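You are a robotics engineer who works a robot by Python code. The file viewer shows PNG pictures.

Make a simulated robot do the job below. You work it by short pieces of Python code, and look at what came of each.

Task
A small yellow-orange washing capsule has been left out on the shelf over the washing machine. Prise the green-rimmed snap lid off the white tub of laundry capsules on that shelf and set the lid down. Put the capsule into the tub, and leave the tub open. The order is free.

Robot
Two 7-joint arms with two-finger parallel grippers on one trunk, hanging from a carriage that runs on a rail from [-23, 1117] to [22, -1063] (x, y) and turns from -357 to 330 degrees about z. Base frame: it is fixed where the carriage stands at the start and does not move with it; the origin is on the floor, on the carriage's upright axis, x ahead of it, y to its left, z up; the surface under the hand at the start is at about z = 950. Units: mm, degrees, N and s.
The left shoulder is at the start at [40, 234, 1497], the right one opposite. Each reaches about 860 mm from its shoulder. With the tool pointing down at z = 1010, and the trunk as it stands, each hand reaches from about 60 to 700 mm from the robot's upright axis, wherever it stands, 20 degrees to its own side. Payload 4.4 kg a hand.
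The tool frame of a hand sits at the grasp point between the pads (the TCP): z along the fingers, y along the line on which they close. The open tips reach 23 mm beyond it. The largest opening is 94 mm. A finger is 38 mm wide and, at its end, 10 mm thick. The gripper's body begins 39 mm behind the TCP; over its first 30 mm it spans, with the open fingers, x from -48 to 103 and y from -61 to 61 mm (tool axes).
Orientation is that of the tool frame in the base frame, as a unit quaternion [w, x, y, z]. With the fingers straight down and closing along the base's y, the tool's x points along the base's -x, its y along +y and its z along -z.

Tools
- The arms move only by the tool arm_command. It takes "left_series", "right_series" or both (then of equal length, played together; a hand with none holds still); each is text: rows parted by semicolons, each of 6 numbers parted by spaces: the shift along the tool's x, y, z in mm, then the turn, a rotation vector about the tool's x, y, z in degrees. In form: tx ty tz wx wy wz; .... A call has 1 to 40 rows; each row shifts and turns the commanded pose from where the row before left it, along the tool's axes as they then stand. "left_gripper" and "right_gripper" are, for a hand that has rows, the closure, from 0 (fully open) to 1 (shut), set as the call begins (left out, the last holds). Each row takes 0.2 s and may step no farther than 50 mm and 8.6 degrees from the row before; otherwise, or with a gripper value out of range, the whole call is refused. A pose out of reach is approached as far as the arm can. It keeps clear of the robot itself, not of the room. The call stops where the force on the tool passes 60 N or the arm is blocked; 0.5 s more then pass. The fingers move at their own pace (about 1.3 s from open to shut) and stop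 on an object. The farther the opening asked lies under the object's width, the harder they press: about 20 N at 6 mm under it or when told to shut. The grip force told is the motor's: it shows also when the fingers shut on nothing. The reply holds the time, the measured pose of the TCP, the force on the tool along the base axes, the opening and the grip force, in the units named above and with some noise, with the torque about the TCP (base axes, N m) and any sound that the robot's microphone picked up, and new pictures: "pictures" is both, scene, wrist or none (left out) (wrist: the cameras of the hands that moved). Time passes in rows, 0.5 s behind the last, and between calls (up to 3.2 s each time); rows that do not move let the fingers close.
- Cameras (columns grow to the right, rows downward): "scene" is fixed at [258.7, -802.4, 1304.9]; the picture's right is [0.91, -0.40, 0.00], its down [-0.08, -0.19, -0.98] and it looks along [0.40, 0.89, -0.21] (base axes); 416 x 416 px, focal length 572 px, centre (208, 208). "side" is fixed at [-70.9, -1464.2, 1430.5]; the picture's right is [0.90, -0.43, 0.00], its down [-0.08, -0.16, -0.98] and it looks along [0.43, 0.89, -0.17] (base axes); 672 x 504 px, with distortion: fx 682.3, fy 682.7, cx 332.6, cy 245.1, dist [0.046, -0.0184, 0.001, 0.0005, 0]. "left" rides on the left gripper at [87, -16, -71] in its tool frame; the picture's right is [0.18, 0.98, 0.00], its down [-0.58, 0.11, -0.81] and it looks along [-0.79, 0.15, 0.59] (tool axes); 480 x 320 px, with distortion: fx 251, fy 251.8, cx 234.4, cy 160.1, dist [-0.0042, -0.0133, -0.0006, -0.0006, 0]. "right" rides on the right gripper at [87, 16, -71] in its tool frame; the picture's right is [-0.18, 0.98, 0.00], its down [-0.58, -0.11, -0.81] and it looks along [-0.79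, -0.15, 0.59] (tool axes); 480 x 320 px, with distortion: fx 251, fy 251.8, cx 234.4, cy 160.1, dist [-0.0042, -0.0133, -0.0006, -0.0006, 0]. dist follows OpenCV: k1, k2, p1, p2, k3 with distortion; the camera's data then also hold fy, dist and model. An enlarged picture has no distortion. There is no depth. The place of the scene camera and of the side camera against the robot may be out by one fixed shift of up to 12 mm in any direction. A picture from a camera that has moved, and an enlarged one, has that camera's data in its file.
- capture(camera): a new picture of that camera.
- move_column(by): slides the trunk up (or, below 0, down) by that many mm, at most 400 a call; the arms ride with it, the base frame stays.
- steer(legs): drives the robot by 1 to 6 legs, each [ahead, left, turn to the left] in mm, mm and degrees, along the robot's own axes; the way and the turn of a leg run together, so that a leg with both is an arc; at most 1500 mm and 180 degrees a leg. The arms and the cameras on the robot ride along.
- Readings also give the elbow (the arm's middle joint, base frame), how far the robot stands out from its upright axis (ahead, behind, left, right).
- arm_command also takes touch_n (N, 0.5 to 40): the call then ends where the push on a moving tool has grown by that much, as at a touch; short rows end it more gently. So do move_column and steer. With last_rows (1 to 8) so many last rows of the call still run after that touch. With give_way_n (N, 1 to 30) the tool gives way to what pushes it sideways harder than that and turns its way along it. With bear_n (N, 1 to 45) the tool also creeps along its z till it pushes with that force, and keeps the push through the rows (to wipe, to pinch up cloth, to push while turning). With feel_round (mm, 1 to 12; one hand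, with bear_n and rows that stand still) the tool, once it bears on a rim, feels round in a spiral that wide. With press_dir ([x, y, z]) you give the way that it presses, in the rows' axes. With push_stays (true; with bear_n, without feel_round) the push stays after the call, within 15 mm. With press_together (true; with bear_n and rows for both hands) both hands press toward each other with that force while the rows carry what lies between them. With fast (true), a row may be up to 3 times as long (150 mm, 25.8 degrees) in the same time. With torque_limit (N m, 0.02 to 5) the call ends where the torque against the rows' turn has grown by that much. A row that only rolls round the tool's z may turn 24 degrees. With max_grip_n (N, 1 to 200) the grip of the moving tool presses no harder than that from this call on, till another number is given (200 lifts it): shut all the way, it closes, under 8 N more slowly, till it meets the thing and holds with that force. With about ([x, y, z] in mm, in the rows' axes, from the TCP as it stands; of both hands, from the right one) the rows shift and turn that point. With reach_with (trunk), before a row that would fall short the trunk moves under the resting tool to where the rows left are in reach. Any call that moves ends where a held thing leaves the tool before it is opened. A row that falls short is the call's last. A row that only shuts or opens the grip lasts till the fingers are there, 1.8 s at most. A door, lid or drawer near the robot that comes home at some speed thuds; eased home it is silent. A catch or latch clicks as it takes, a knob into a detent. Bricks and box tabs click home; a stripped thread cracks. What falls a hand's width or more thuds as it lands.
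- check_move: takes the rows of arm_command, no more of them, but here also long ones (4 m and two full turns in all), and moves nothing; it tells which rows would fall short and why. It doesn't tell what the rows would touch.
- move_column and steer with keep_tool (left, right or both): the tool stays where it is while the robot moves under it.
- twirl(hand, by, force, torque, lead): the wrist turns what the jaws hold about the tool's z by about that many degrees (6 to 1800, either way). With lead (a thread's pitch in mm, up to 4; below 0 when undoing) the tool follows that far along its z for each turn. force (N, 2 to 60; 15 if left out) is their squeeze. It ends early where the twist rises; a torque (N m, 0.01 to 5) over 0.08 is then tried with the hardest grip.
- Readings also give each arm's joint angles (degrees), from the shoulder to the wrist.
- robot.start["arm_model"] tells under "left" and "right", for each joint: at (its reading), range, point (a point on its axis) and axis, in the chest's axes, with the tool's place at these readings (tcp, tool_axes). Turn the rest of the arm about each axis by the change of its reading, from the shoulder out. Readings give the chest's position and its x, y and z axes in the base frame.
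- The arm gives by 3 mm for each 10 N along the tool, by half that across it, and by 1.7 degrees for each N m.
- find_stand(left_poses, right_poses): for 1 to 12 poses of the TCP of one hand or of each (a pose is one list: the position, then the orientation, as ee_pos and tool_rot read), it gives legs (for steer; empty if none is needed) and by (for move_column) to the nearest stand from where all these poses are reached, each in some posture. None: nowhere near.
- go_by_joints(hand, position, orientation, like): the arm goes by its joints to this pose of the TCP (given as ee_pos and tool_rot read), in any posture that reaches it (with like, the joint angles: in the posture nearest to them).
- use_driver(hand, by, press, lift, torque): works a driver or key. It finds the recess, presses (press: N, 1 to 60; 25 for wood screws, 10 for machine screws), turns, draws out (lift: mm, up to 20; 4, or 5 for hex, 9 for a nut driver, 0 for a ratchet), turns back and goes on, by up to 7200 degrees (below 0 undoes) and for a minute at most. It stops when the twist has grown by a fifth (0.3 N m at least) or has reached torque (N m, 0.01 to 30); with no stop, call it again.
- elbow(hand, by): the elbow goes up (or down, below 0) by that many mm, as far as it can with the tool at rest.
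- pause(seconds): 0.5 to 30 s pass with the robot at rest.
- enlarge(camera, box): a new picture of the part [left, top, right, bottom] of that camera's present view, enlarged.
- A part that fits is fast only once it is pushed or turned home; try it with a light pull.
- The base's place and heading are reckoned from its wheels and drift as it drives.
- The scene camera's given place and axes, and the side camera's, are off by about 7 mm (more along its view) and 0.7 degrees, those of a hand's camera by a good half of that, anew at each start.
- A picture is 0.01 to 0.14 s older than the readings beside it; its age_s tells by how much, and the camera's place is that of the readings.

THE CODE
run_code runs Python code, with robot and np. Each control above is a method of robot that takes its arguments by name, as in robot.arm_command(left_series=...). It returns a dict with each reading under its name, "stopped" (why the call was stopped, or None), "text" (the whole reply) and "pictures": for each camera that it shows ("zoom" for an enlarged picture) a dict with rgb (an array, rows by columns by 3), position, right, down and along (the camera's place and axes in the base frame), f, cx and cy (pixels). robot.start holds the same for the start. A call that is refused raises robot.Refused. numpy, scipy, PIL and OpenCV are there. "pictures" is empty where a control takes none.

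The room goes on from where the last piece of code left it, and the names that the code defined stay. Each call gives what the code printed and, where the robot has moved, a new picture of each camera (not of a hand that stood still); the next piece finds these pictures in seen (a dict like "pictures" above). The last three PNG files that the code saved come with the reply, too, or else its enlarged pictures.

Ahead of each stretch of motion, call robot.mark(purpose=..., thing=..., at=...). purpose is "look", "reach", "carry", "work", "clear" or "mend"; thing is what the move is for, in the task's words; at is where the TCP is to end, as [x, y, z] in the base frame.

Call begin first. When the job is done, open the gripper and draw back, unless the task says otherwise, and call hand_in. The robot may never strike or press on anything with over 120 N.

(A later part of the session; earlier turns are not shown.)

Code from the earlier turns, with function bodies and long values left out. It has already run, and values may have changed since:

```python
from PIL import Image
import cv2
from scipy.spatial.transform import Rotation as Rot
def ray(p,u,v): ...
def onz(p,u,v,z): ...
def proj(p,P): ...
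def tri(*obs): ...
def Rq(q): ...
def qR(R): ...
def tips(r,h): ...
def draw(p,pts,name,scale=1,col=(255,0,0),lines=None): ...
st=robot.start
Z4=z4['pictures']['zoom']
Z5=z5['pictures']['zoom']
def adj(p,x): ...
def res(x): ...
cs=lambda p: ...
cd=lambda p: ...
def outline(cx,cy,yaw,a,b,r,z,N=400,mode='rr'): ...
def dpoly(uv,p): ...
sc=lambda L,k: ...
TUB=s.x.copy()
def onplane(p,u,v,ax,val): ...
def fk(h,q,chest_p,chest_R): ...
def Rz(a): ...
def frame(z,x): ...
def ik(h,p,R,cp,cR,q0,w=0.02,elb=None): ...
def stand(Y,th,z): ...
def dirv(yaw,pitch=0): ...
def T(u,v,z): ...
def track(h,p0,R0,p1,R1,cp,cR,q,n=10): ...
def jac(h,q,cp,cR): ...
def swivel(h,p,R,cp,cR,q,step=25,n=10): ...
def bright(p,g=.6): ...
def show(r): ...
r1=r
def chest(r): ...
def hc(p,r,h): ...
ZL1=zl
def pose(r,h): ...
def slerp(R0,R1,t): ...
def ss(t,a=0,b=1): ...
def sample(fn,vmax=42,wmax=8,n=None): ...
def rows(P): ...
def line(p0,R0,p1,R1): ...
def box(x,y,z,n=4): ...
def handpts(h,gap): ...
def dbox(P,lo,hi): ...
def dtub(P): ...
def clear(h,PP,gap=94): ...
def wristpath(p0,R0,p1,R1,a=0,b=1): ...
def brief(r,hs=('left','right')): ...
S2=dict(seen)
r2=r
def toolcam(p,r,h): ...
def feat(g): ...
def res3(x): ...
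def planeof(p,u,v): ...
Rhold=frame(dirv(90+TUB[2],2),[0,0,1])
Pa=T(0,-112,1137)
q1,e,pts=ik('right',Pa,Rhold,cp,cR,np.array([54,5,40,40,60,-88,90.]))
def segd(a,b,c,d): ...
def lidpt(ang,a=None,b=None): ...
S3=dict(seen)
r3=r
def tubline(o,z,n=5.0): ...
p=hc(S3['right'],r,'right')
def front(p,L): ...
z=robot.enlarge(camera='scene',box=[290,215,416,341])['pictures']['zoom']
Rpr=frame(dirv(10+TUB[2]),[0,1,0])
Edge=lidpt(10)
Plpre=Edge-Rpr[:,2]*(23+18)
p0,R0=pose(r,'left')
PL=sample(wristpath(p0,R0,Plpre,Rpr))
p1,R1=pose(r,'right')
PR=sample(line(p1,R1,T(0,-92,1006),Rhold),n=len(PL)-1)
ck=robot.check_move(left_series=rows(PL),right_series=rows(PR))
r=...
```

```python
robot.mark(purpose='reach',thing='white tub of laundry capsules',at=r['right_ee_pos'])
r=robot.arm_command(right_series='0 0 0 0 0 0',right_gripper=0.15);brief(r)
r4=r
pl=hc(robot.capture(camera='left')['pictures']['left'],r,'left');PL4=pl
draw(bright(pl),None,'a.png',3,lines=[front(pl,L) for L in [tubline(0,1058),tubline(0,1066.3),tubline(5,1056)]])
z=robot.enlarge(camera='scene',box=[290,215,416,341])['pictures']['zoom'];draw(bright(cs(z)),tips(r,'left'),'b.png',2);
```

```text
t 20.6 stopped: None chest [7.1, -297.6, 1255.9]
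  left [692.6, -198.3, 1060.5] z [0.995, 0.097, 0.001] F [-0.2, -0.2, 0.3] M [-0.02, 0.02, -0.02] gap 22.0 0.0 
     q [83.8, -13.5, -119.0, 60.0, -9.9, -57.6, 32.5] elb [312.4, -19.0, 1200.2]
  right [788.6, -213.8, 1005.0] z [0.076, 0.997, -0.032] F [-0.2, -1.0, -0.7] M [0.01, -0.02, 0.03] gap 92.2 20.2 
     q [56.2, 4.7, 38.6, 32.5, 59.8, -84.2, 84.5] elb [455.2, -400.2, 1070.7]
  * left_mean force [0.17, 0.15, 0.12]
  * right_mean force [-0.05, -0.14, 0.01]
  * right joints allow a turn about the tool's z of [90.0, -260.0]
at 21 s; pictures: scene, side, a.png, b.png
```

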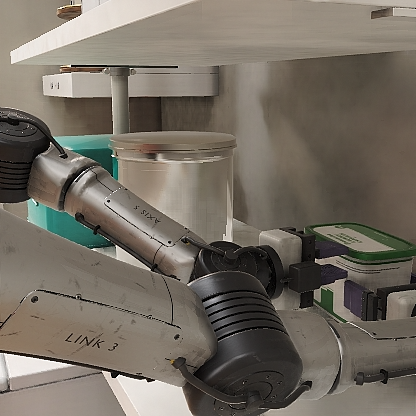

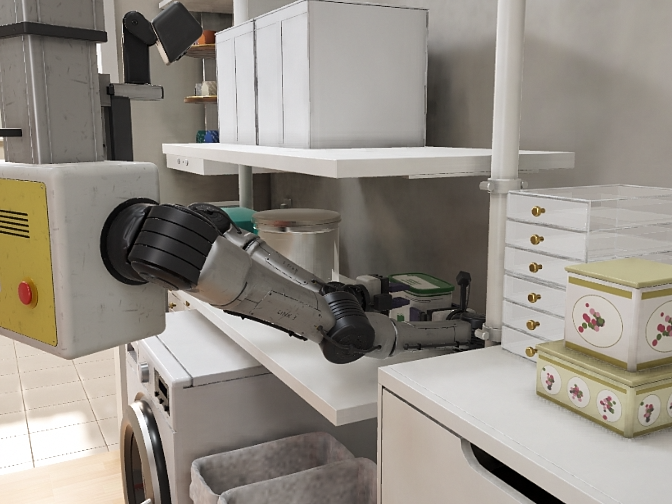

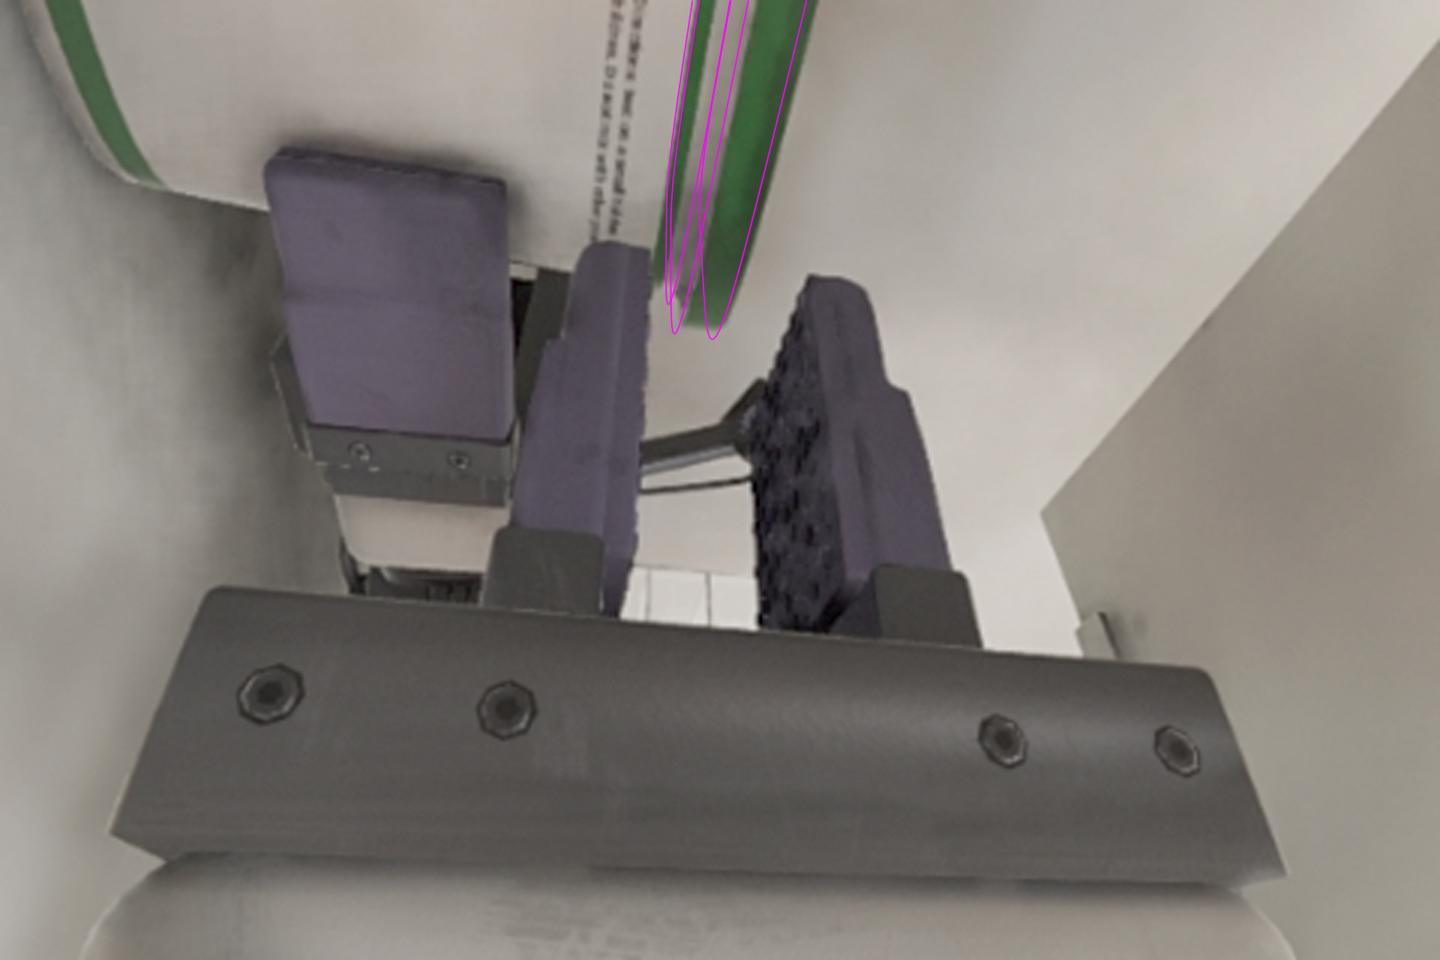

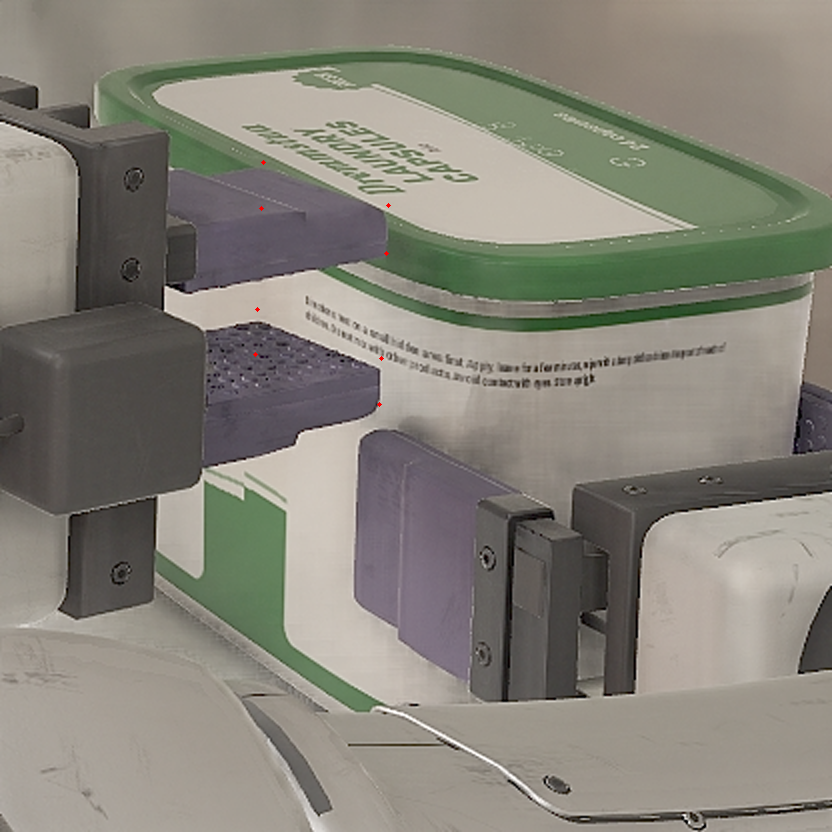

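```python
p0,R0=pose(r,'left')
tgt=Edge-Rpr[:,2]*(23-8);tgt[2]=1063.3
mid=Edge-Rpr[:,2]*(23+4);mid[2]=1063.3
PP=sample(line(p0,R0,mid,Rpr),vmax=5)+sample(line(mid,Rpr,tgt,Rpr),vmax=1.5)[1:]
robot.mark(purpose='reach',thing='green-rimmed snap lid',at=(tgt-3*Rpr[:,2]).round().tolist())
r=robot.arm_command(left_series=rows(PP),touch_n=2.0,pictures='wrist');brief(r)
print('depth',(np.array(r['left_ee_pos'])-Edge)@Rpr[:,2]+23)
def look(l=True,rr=True,box=[290,205,416,331]):
    ims=[]
    if l: ims.append(draw(bright(robot.capture(camera='left')['pictures']['left'],.7),None,None,2))
    if rr: ims.append(draw(bright(robot.capture(camera='right')['pictures']['right']),None,None,2))
    if ims: Image.fromarray(np.vstack(ims)).save('a.png')
    z=robot.enlarge(camera='scene',box=box)['pictures']['zoom'];draw(bright(z,.7),None,'b.png',2)
look()
```

```text
t 24.5 stopped: stopped in row 15 (left hand): the force on the tool changed by as much as was asked; the commanded pose now lies on the row's line, as far along as the tool got chest [6.8, -296.8, 1258.2]
  left [719.6, -196.4, 1062.7] z [0.995, 0.097, 0.001] F [0.0, 0.0, 0.1] M [0.01, -0.03, 0.01] gap 22.0 0.0 
     q [80.5, -16.1, -115.0, 49.4, -12.9, -50.4, 30.5] elb [309.9, -39.5, 1187.9]
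  right [788.7, -213.8, 1005.0] z [0.076, 0.997, -0.032] F [0.3, 1.0, 0.7] M [-0.02, 0.0, -0.01] gap 92.1 20.4 
     q [56.3, 4.7, 38.6, 32.3, 59.8, -84.1, 84.4] elb [457.1, -398.0, 1071.2]
  * left joints allow a turn about the tool's z of [220.0, -180.0]
  * stopped in row 15 (left hand) the force on the tool changed by as much as was asked; the commanded pose now lies on the row's line, as far along as the tool got
depth 6.70239277436292
at 25 s; pictures: scene, left, side, a.png, b.png
```

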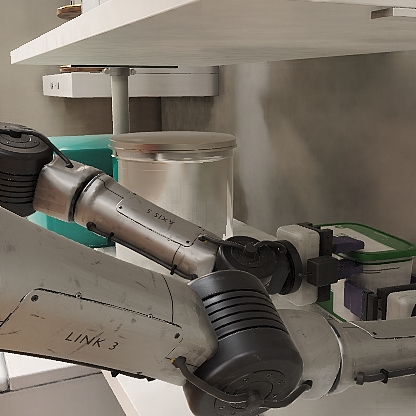

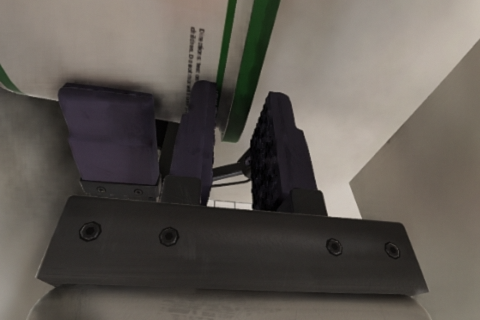

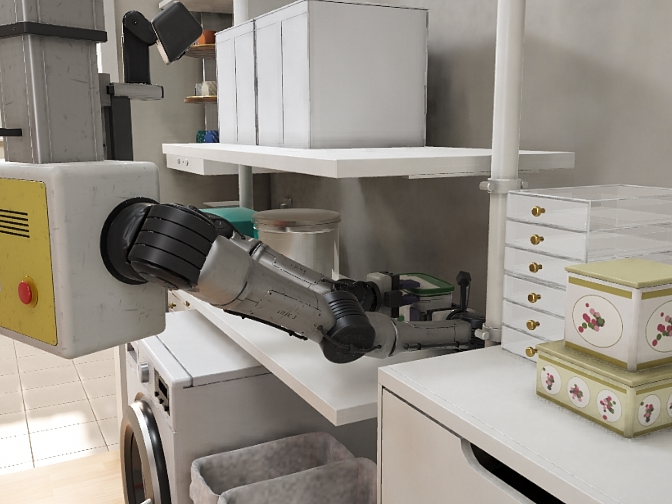

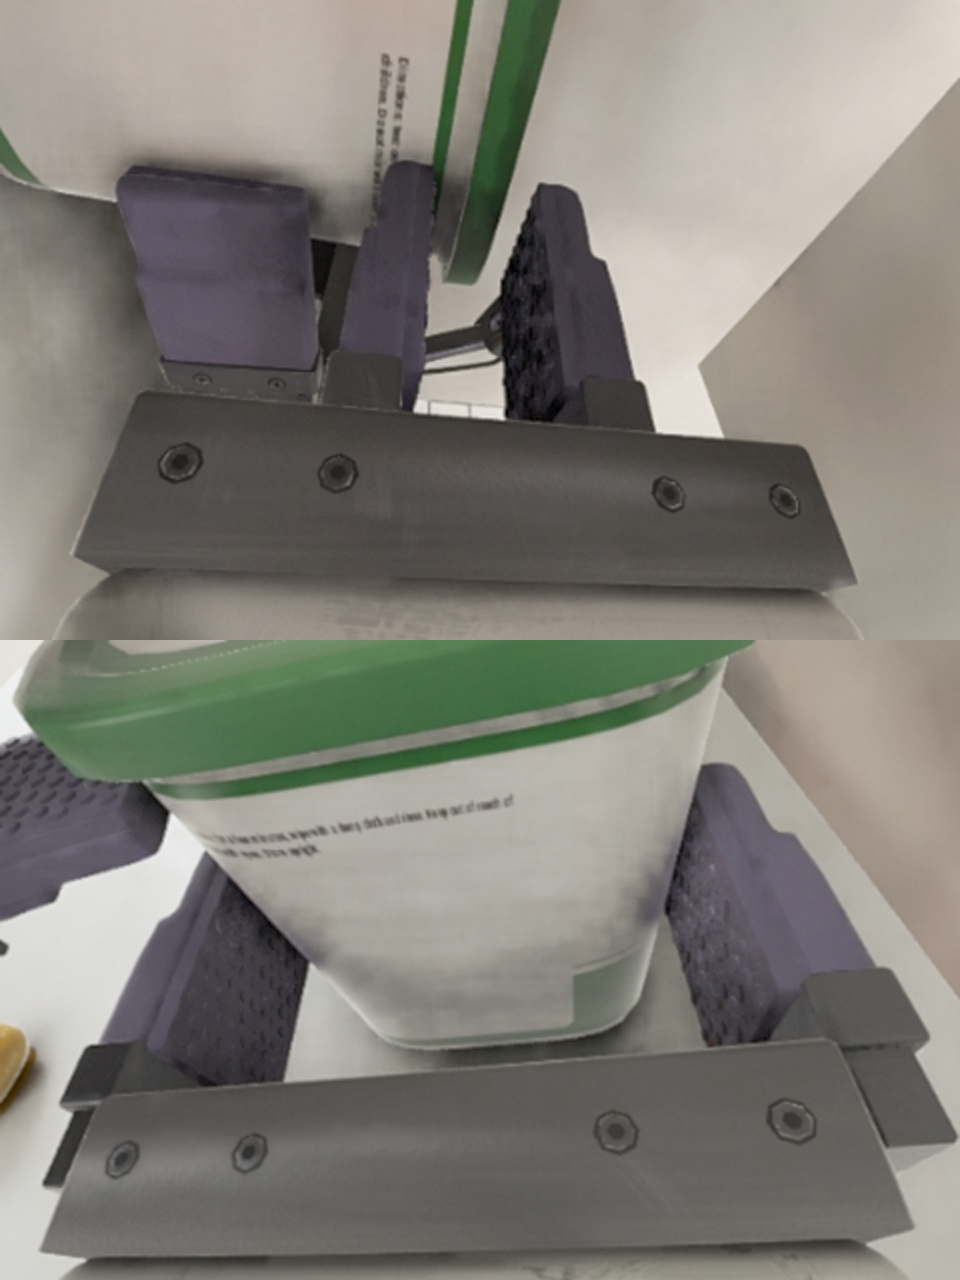

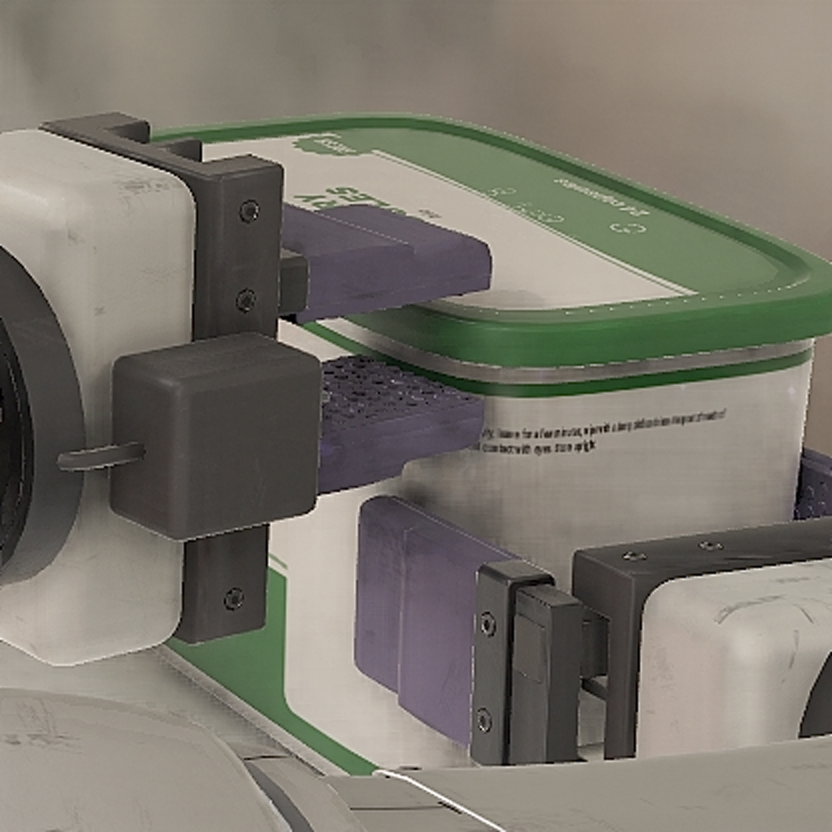

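```python
z=robot.enlarge(camera='left',box=[190,0,310,80])['pictures']['zoom'];ZU=hc(z,r,'left');draw(bright(z,.5),None,'a.png',2.5)
z=robot.enlarge(camera='left',box=[170,70,290,150])['pictures']['zoom'];ZU2=hc(z,r,'left');draw(bright(z,.5),None,'b.png',2.5)
z=robot.enlarge(camera='right',box=[0,25,135,115])['pictures']['zoom'];draw(bright(z,.5),None,'c.png',2.5);
```

```text
at 25 s; pictures: a.png, b.png, c.png
```

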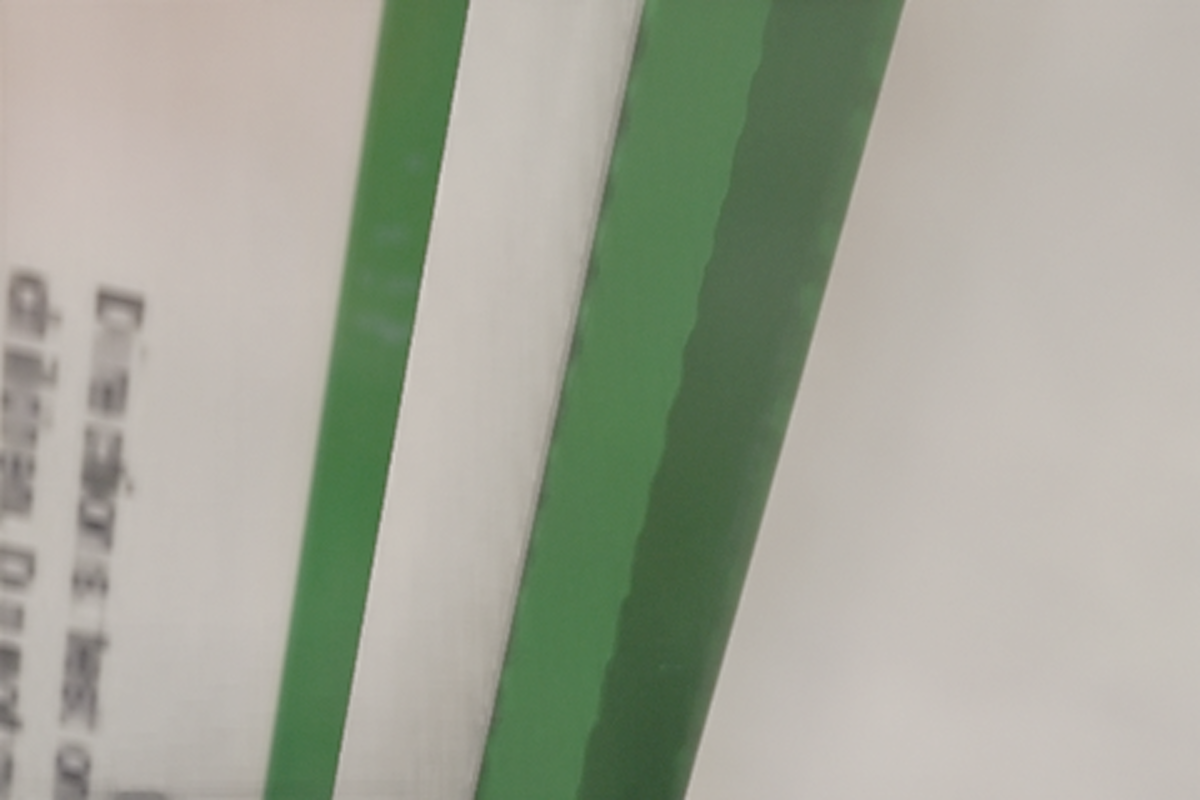

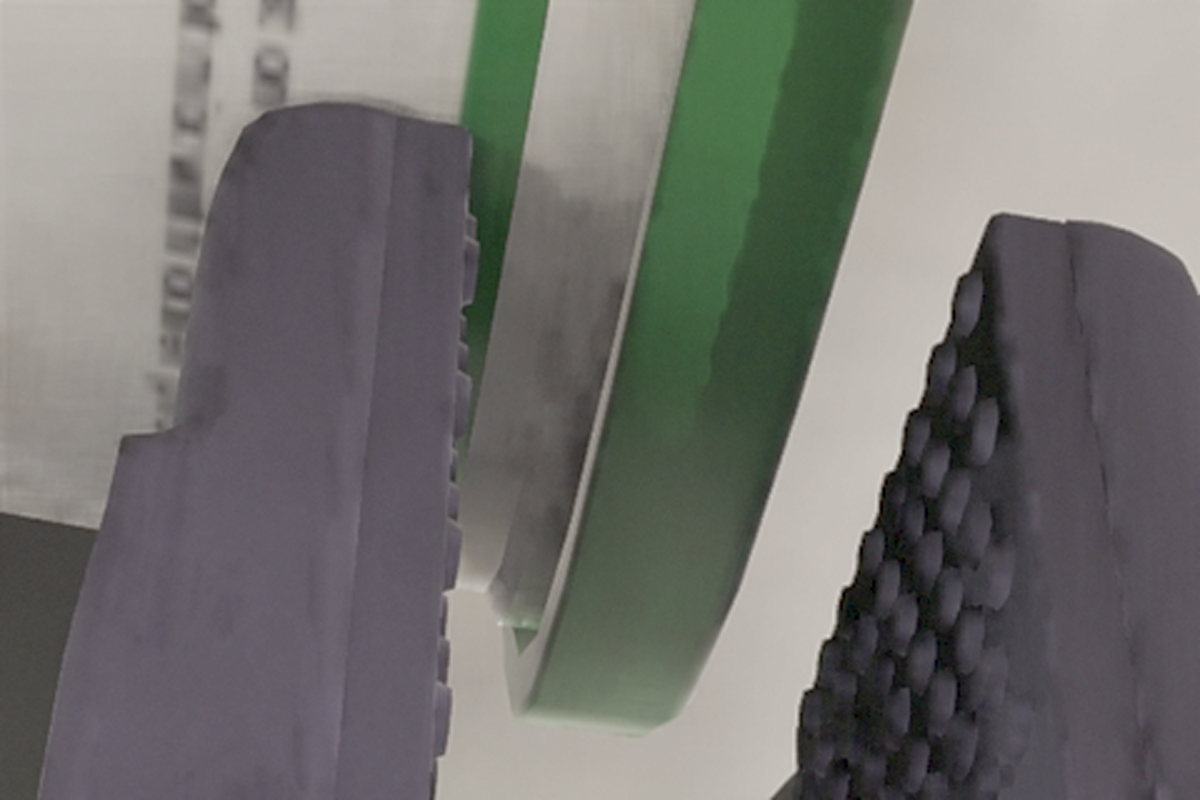

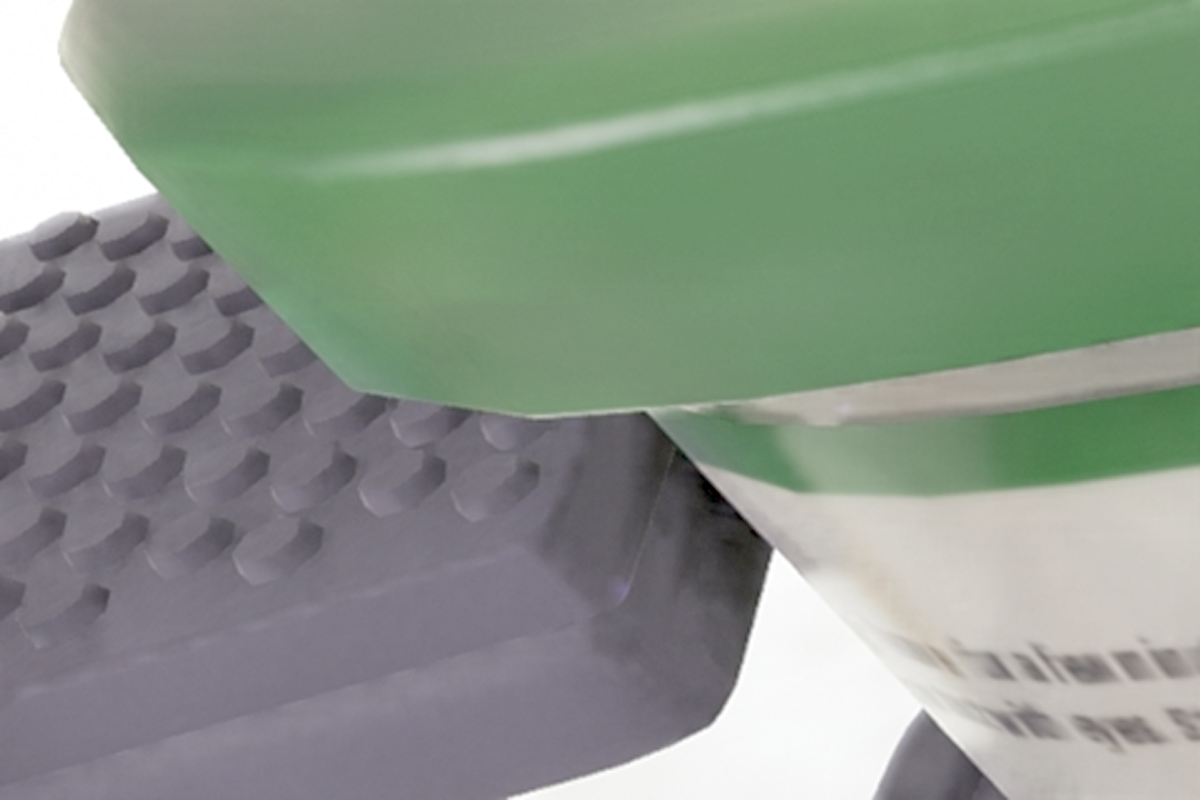

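```python
robot.mark(purpose='reach',thing='green-rimmed snap lid',at=r['left_ee_pos'])
r=robot.arm_command(left_series='0 0 -1.5 0 0 0; 0 0 0 0 0 0; 0 0 0 0 0 0; 0 0 0 0 0 0',left_gripper=1.0);brief(r)
def arc(p0,R0,c,axis,a0,a1):
    def fn(t):
        Q=Rot.from_rotvec(np.array(axis)*np.radians(a0+(a1-a0)*t)).as_matrix();return c+Q@(p0-c),Q@R0
    return fn
Pg,Rg=pose(r,'left');hinge=T(53,0,1064);hax=Rz(TUB[2])@[0,1,0]
print(arc(Pg,Rg,hinge,hax,0,4)(1))
if 2<r['left_finger_gap']<12:
    robot.mark(purpose='work',thing='green-rimmed snap lid',at=(Pg+[0,0,8]).round().tolist())
    PP=sample(line(Pg,Rg,Pg+[0,0,8],arc(Pg,Rg,hinge,hax,0,1.5)(1)[1]),vmax=1.2)
    r=robot.arm_command(left_series=rows(PP),touch_n=24);brief(r)
look()
```

```text
t 25.4 stopped: None chest [6.8, -296.8, 1258.2]
  left [718.0, -196.8, 1062.5] z [0.995, 0.096, 0.002] F [-1.1, -0.8, 2.5] M [0.1, 0.02, 0.01] gap 8.6 20.0 
     q [80.6, -15.9, -115.0, 50.1, -12.9, -50.8, 30.3] elb [309.9, -39.3, 1186.6]
  right [788.7, -213.8, 1005.0] z [0.075, 0.997, -0.031] F [0.1, 0.1, -0.2] M [0.01, -0.01, -0.05] gap 92.1 19.9 
     q [56.3, 4.7, 38.6, 32.3, 59.8, -84.1, 84.4] elb [457.1, -398.0, 1071.2]
  * left_mean force [-0.95, -0.3, 1.22]
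  * right_mean force [0.35, 0.3, -0.11]
  * left joints allow a turn about the tool's z of [220.0, -180.0]
(array([ 718.2 , -196.82, 1071.12]), array([[-0.1 ,  0.07,  0.99],
       [ 1.  , -0.01,  0.1 ],
       [ 0.01,  1.  , -0.07]]))
t 27.3 stopped: None chest [6.7, -296.8, 1258.3]
  left [718.5, -197.3, 1072.0] z [0.995, 0.093, -0.027] F [-0.7, -0.4, -0.4] M [-0.02, 0.02, 0.05] gap 8.6 20.5 
     q [81.8, -15.3, -114.3, 51.6, -9.8, -50.3, 27.7] elb [312.9, -35.2, 1194.8]
  right [788.3, -213.9, 1005.0] z [0.072, 0.997, -0.028] F [-2.4, 0.4, 0.5] M [0.03, 0.0, 0.05] gap 92.1 19.9 
     q [56.3, 4.8, 38.6, 32.2, 59.9, -84.2, 84.3] elb [457.1, -398.0, 1071.2]
  * left joints allow a turn about the tool's z of [220.0, -190.0]
  * heard pop
at 27 s; pictures: scene, left, side, a.png, b.png
```

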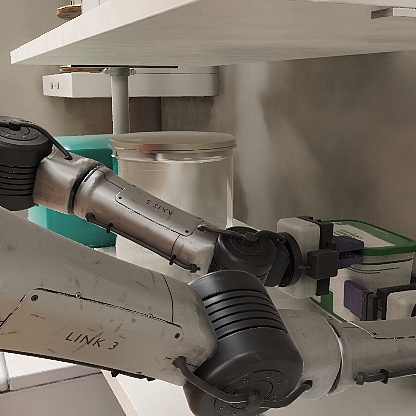

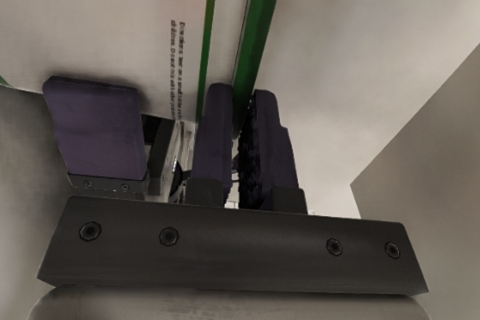

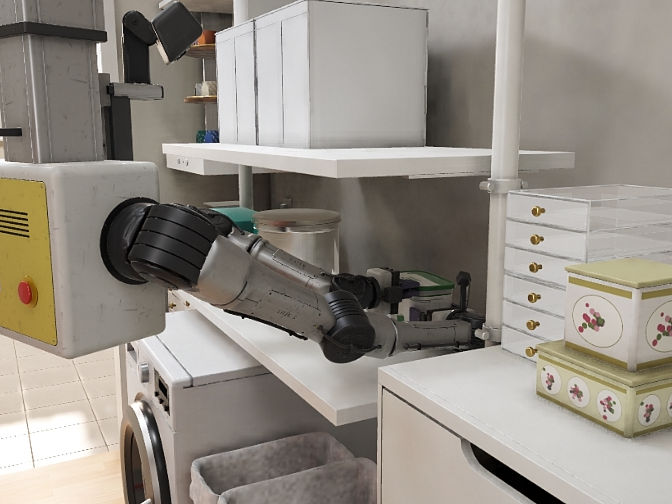

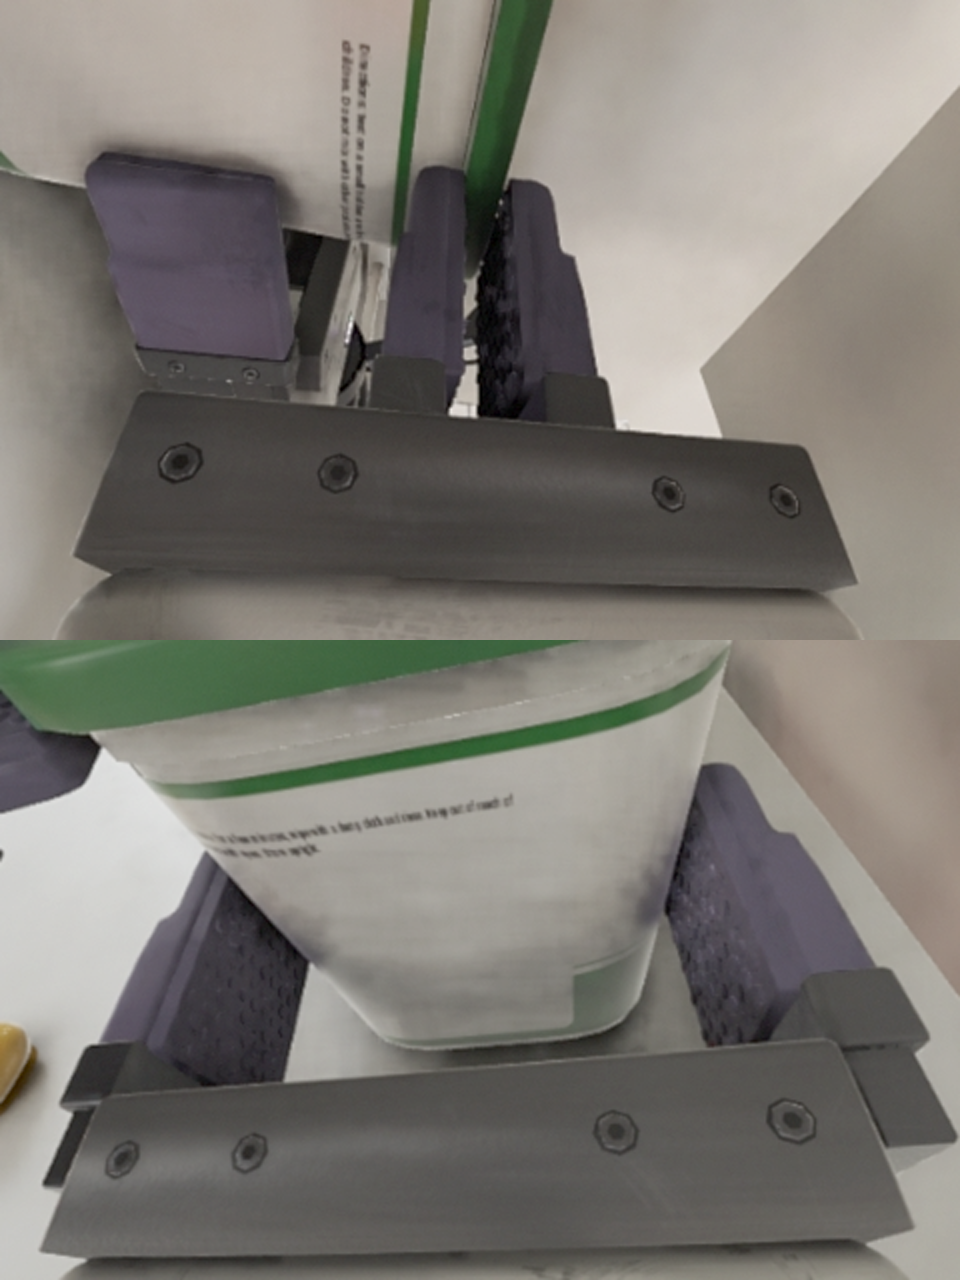

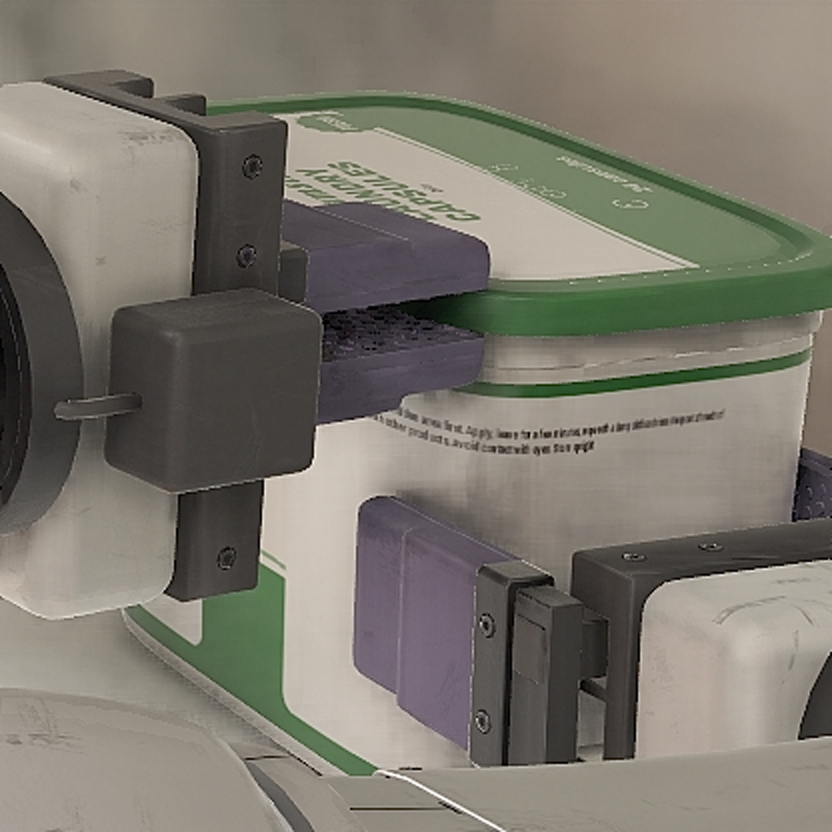

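```python
p3=hc(S3['left'],r3,'left');p2=hc(S2['left'],r2,'left')
draw(p3,None,'a.png',3,lines=[front(p3,np.array([[409.3-.0206*(y+472),y,z] for y in np.linspace(-400,400,30)])) for z in(950,)])
# capsule outline from yellow masks
def ymask(p):
    h=cv2.cvtColor(p['rgb'],cv2.COLOR_RGB2HSV);m=((h[...,0]>12)&(h[...,0]<30)&(h[...,1]>130)&(h[...,2]>60)).astype(np.uint8)
    c=max(cv2.findContours(m,cv2.RETR_EXTERNAL,cv2.CHAIN_APPROX_NONE)[0],key=cv2.contourArea);return c[:,0]
for p in(hc(Z5,st,'left'),hc(ZL1,r1,'left'),p3):
    c=ymask(p);P=np.array([onz(p,u,v,959.5) for u,v in c])[:,:2].astype(np.float32);print(cv2.minAreaRect(P))
def topdown(p,z,c=(601,-196),w=40,k=6):
    g=np.arange(-w*k,w*k)/k;Xg,Yg=np.meshgrid(c[0]+g,c[1]-g)
    uv=proj(p,np.stack([Xg.ravel(),Yg.ravel(),np.full(Xg.size,z)],1)).reshape(*Xg.shape,2).astype(np.float32)
    return cv2.remap(p['rgb'],uv[...,0],uv[...,1],cv2.INTER_CUBIC)
Image.fromarray(np.hstack([topdown(hc(Z5,st,'left'),960),topdown(hc(ZL1,r1,'left'),960),topdown(cs(Z4),968)])).save('b.png')
cp,cR=chest(r);p0,R0=pose(r,'left')
Rset=frame(dirv(1.2,0.5),[0,1,0]);Pset=np.array([375.,-100,975])
from scipy.interpolate import PchipInterpolator
def spline(pts,R0,R1,a=0,b=1):
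    pts=np.array(pts,float);s=np.r_[0,np.cumsum(np.linalg.norm(np.diff(pts,axis=0),axis=1))];f=PchipInterpolator(s/s[-1],pts)
    return lambda t:(f(t),slerp(R0,R1,np.clip((t-a)/(b-a),0,1)))
Pup=p0+[0,0,18]
PLc=sample(spline([Pup,Pup+[-25,4,10],[570,-160,1096],[440,-115,1045],Pset+[3,0,22],Pset],R0,Rset),vmax=28)
qq=np.array(r['left_joint angles'])
for p,R in PLc:
    qq,e,pts=ik('left',p,R,cp,cR,qq);print(p.round(),qq.round(),round(e,1),pts[3].round())
LP=pts
clear('left',PLc[::2],9)
```

```text
((597.5205688476562, -196.9224853515625), (37.20201110839844, 37.645729064941406), 77.09249877929688)
((600.0814819335938, -200.9776153564453), (36.894554138183594, 38.45337677001953), 76.66503143310547)
((601.4478149414062, -200.9652099609375), (36.199764251708984, 56.74458694458008), 78.424560546875)
[ 718. -197. 1090.] [  84.  -15. -113.   54.   -8.  -51.   26.] 0.0 [ 313.  -27. 1208.]
[ 707. -196. 1096.] [  85.  -12. -113.   60.   -7.  -54.   25.] 0.0 [ 312.  -12. 1216.]
[ 681. -191. 1100.] [  87.   -8. -113.   69.   -7.  -59.   25.] 0.0 [ 308.   14. 1225.]
[ 654. -184. 1100.] [  88.   -5. -113.   77.   -8.  -63.   25.] 0.0 [ 303.   37. 1230.]
[ 628. -177. 1099.] [  88.   -2. -114.   85.   -9.  -67.   25.] 0.0 [ 296.   57. 1234.]
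[ 602. -170. 1098.] [  89.    1. -114.   92.  -10.  -71.   25.] 0.0 [ 289.   75. 1237.]
[ 576. -162. 1096.] [  89.    4. -115.   98.  -11.  -74.   25.] 0.0 [ 282.   92. 1238.]
[ 550. -154. 1093.] [  89.    7. -116.  104.  -12.  -78.   25.] 0.0 [ 274.  108. 1238.]
[ 525. -145. 1087.] [  89.    9. -117.  108.  -14.  -80.   26.] 0.0 [ 266.  122. 1235.]
[ 502. -136. 1077.] [  88.   12. -119.  113.  -17.  -83.   26.] 0.0 [ 258.  135. 1230.]
[ 478. -127. 1066.] [  87.   14. -121.  116.  -19.  -85.   26.] 0.0 [ 250.  146. 1222.]
[ 455. -120. 1054.] [  86.   15. -123.  119.  -23.  -88.   27.] 0.0 [ 242.  155. 1214.]
[ 432. -113. 1041.] [  84.   17. -125.  122.  -26.  -90.   27.] 0.0 [ 234.  163. 1204.]
[ 409. -107. 1028.] [  83.   18. -128.  125.  -29.  -92.   27.] 0.0 [ 226.  170. 1194.]
[ 388. -102. 1012.] [  81.   19. -130.  126.  -33.  -94.   28.] 0.0 [ 219.  175. 1181.]
[ 376. -100.  989.] [  78.   19. -133.  125.  -36.  -95.   29.] 0.0 [ 215.  174. 1163.]
[ 375. -100.  975.] [  77.   19. -134.  123.  -38.  -95.   30.] 0.0 [ 214.  171. 1155.]
[ 718. -197. 1090.] shelf 89 upper 191 tub 8 pole 244 cab 288 tin 180 caps 65
[ 681. -191. 1100.] shelf 99 upper 182 tub 42 pole 257 cab 296 tin 173 caps 70
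[ 628. -177. 1099.] shelf 98 upper 183 tub 91 pole 287 cab 311 tin 167 caps 68
[ 576. -162. 1096.] shelf 95 upper 186 tub 141 pole 324 cab 330 tin 168 caps 86
[ 525. -145. 1087.] shelf 85 upper 196 tub 190 pole 361 cab 347 tin 177 caps 108
[ 478. -127. 1066.] shelf 64 upper 217 tub 236 pole 397 cab 367 tin 192 caps 124
[ 432. -113. 1041.] shelf 39 upper 243 tub 282 pole 432 cab 386 tin 214 caps 152
[ 388. -102. 1012.] shelf 43 upper 275 tub 329 pole 466 cab 407 tin 236 caps 188
[ 375. -100.  975.] shelf 10 upper 315 tub 345 pole 475 cab 412 tin 243 caps 197
at 27 s; pictures: a.png, b.png
```

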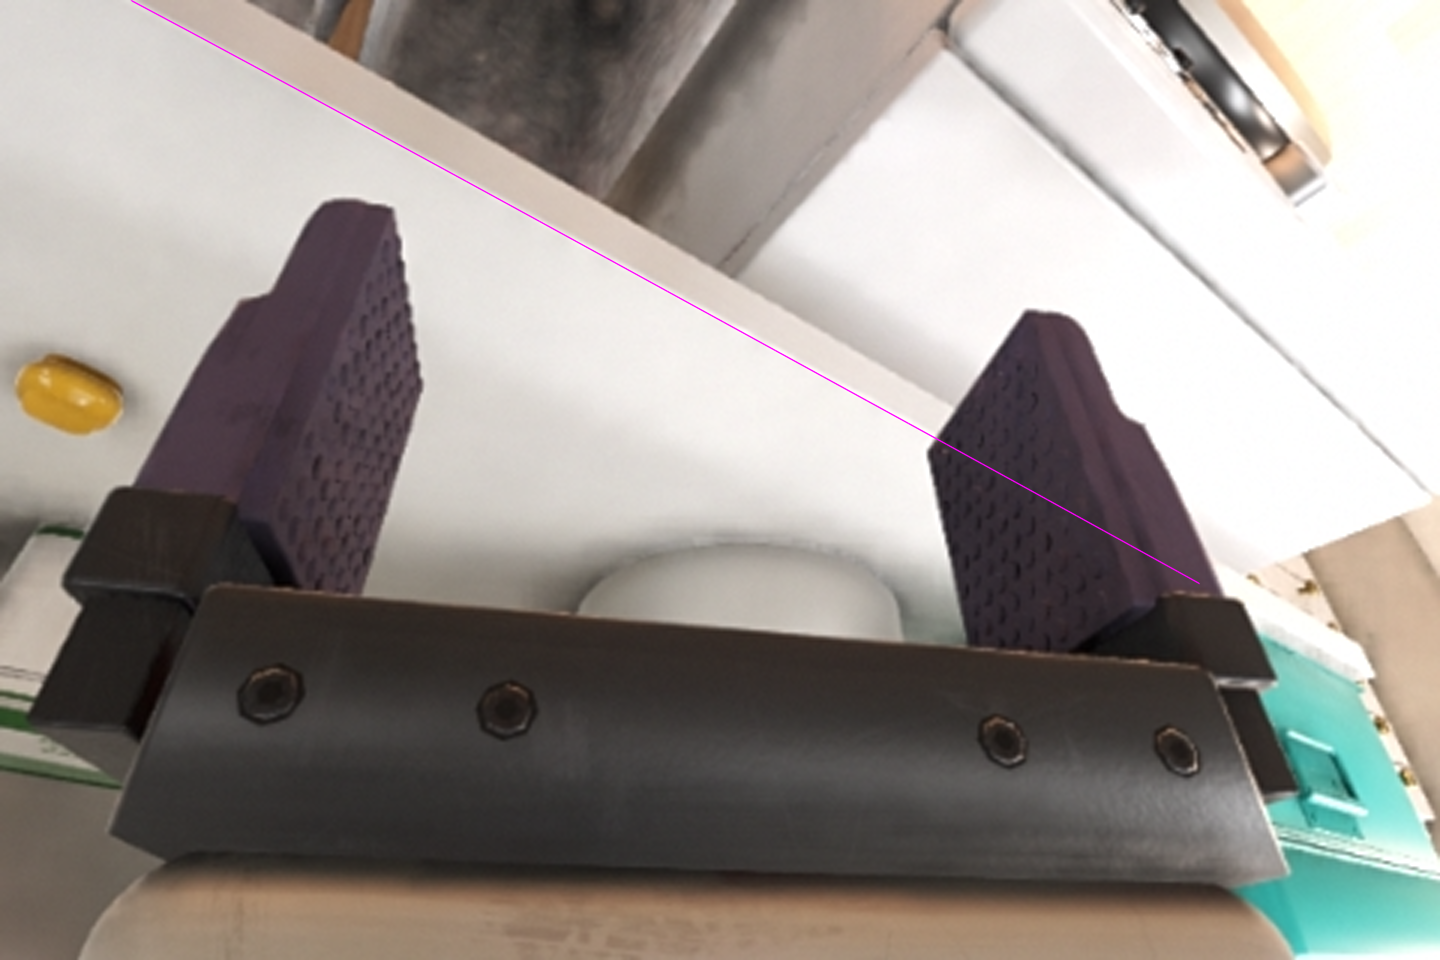

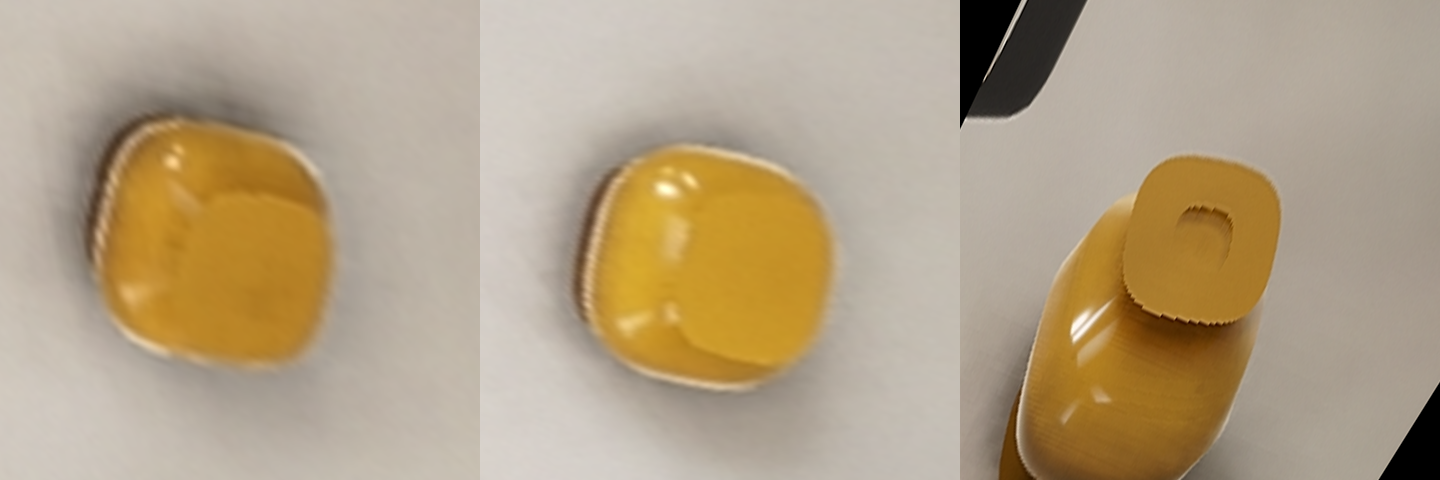

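```python
robot.mark(purpose='carry',thing='green-rimmed snap lid',at=[375,-100,955])
PP=sample(line(p0,R0,Pup,R0),vmax=7)+PLc[1:]
r=robot.arm_command(left_series=rows(PP));brief(r)
look(box=[290,205,416,331])
```

```text
t 29.3 stopped: stopped in row 8 (left hand): the held thing left the tool; the commanded pose is now the measured one chest [6.8, -297.0, 1257.9]
  left [637.2, -178.1, 1098.6] z [0.997, 0.076, -0.022] F [-0.6, 0.0, 0.0] M [0.0, 0.0, 0.0] gap 0.0 15.3 
     q [87.7, -2.3, -113.2, 82.4, -8.9, -65.7, 24.9] elb [297.7, 53.6, 1228.9]
  right [788.4, -213.9, 1005.0] z [0.075, 0.997, -0.031] F [-1.6, 0.2, -1.0] M [0.02, 0.01, 0.14] gap 92.1 19.8 
     q [56.3, 4.7, 38.6, 32.3, 59.8, -84.2, 84.4] elb [456.9, -399.9, 1070.1]
  * left joints allow a turn about the tool's z of [230.0, -210.0]
  * stopped in row 8 (left hand) the held thing left the tool; the commanded pose is now the measured one
at 29 s; pictures: scene, left, side, a.png, b.png
```

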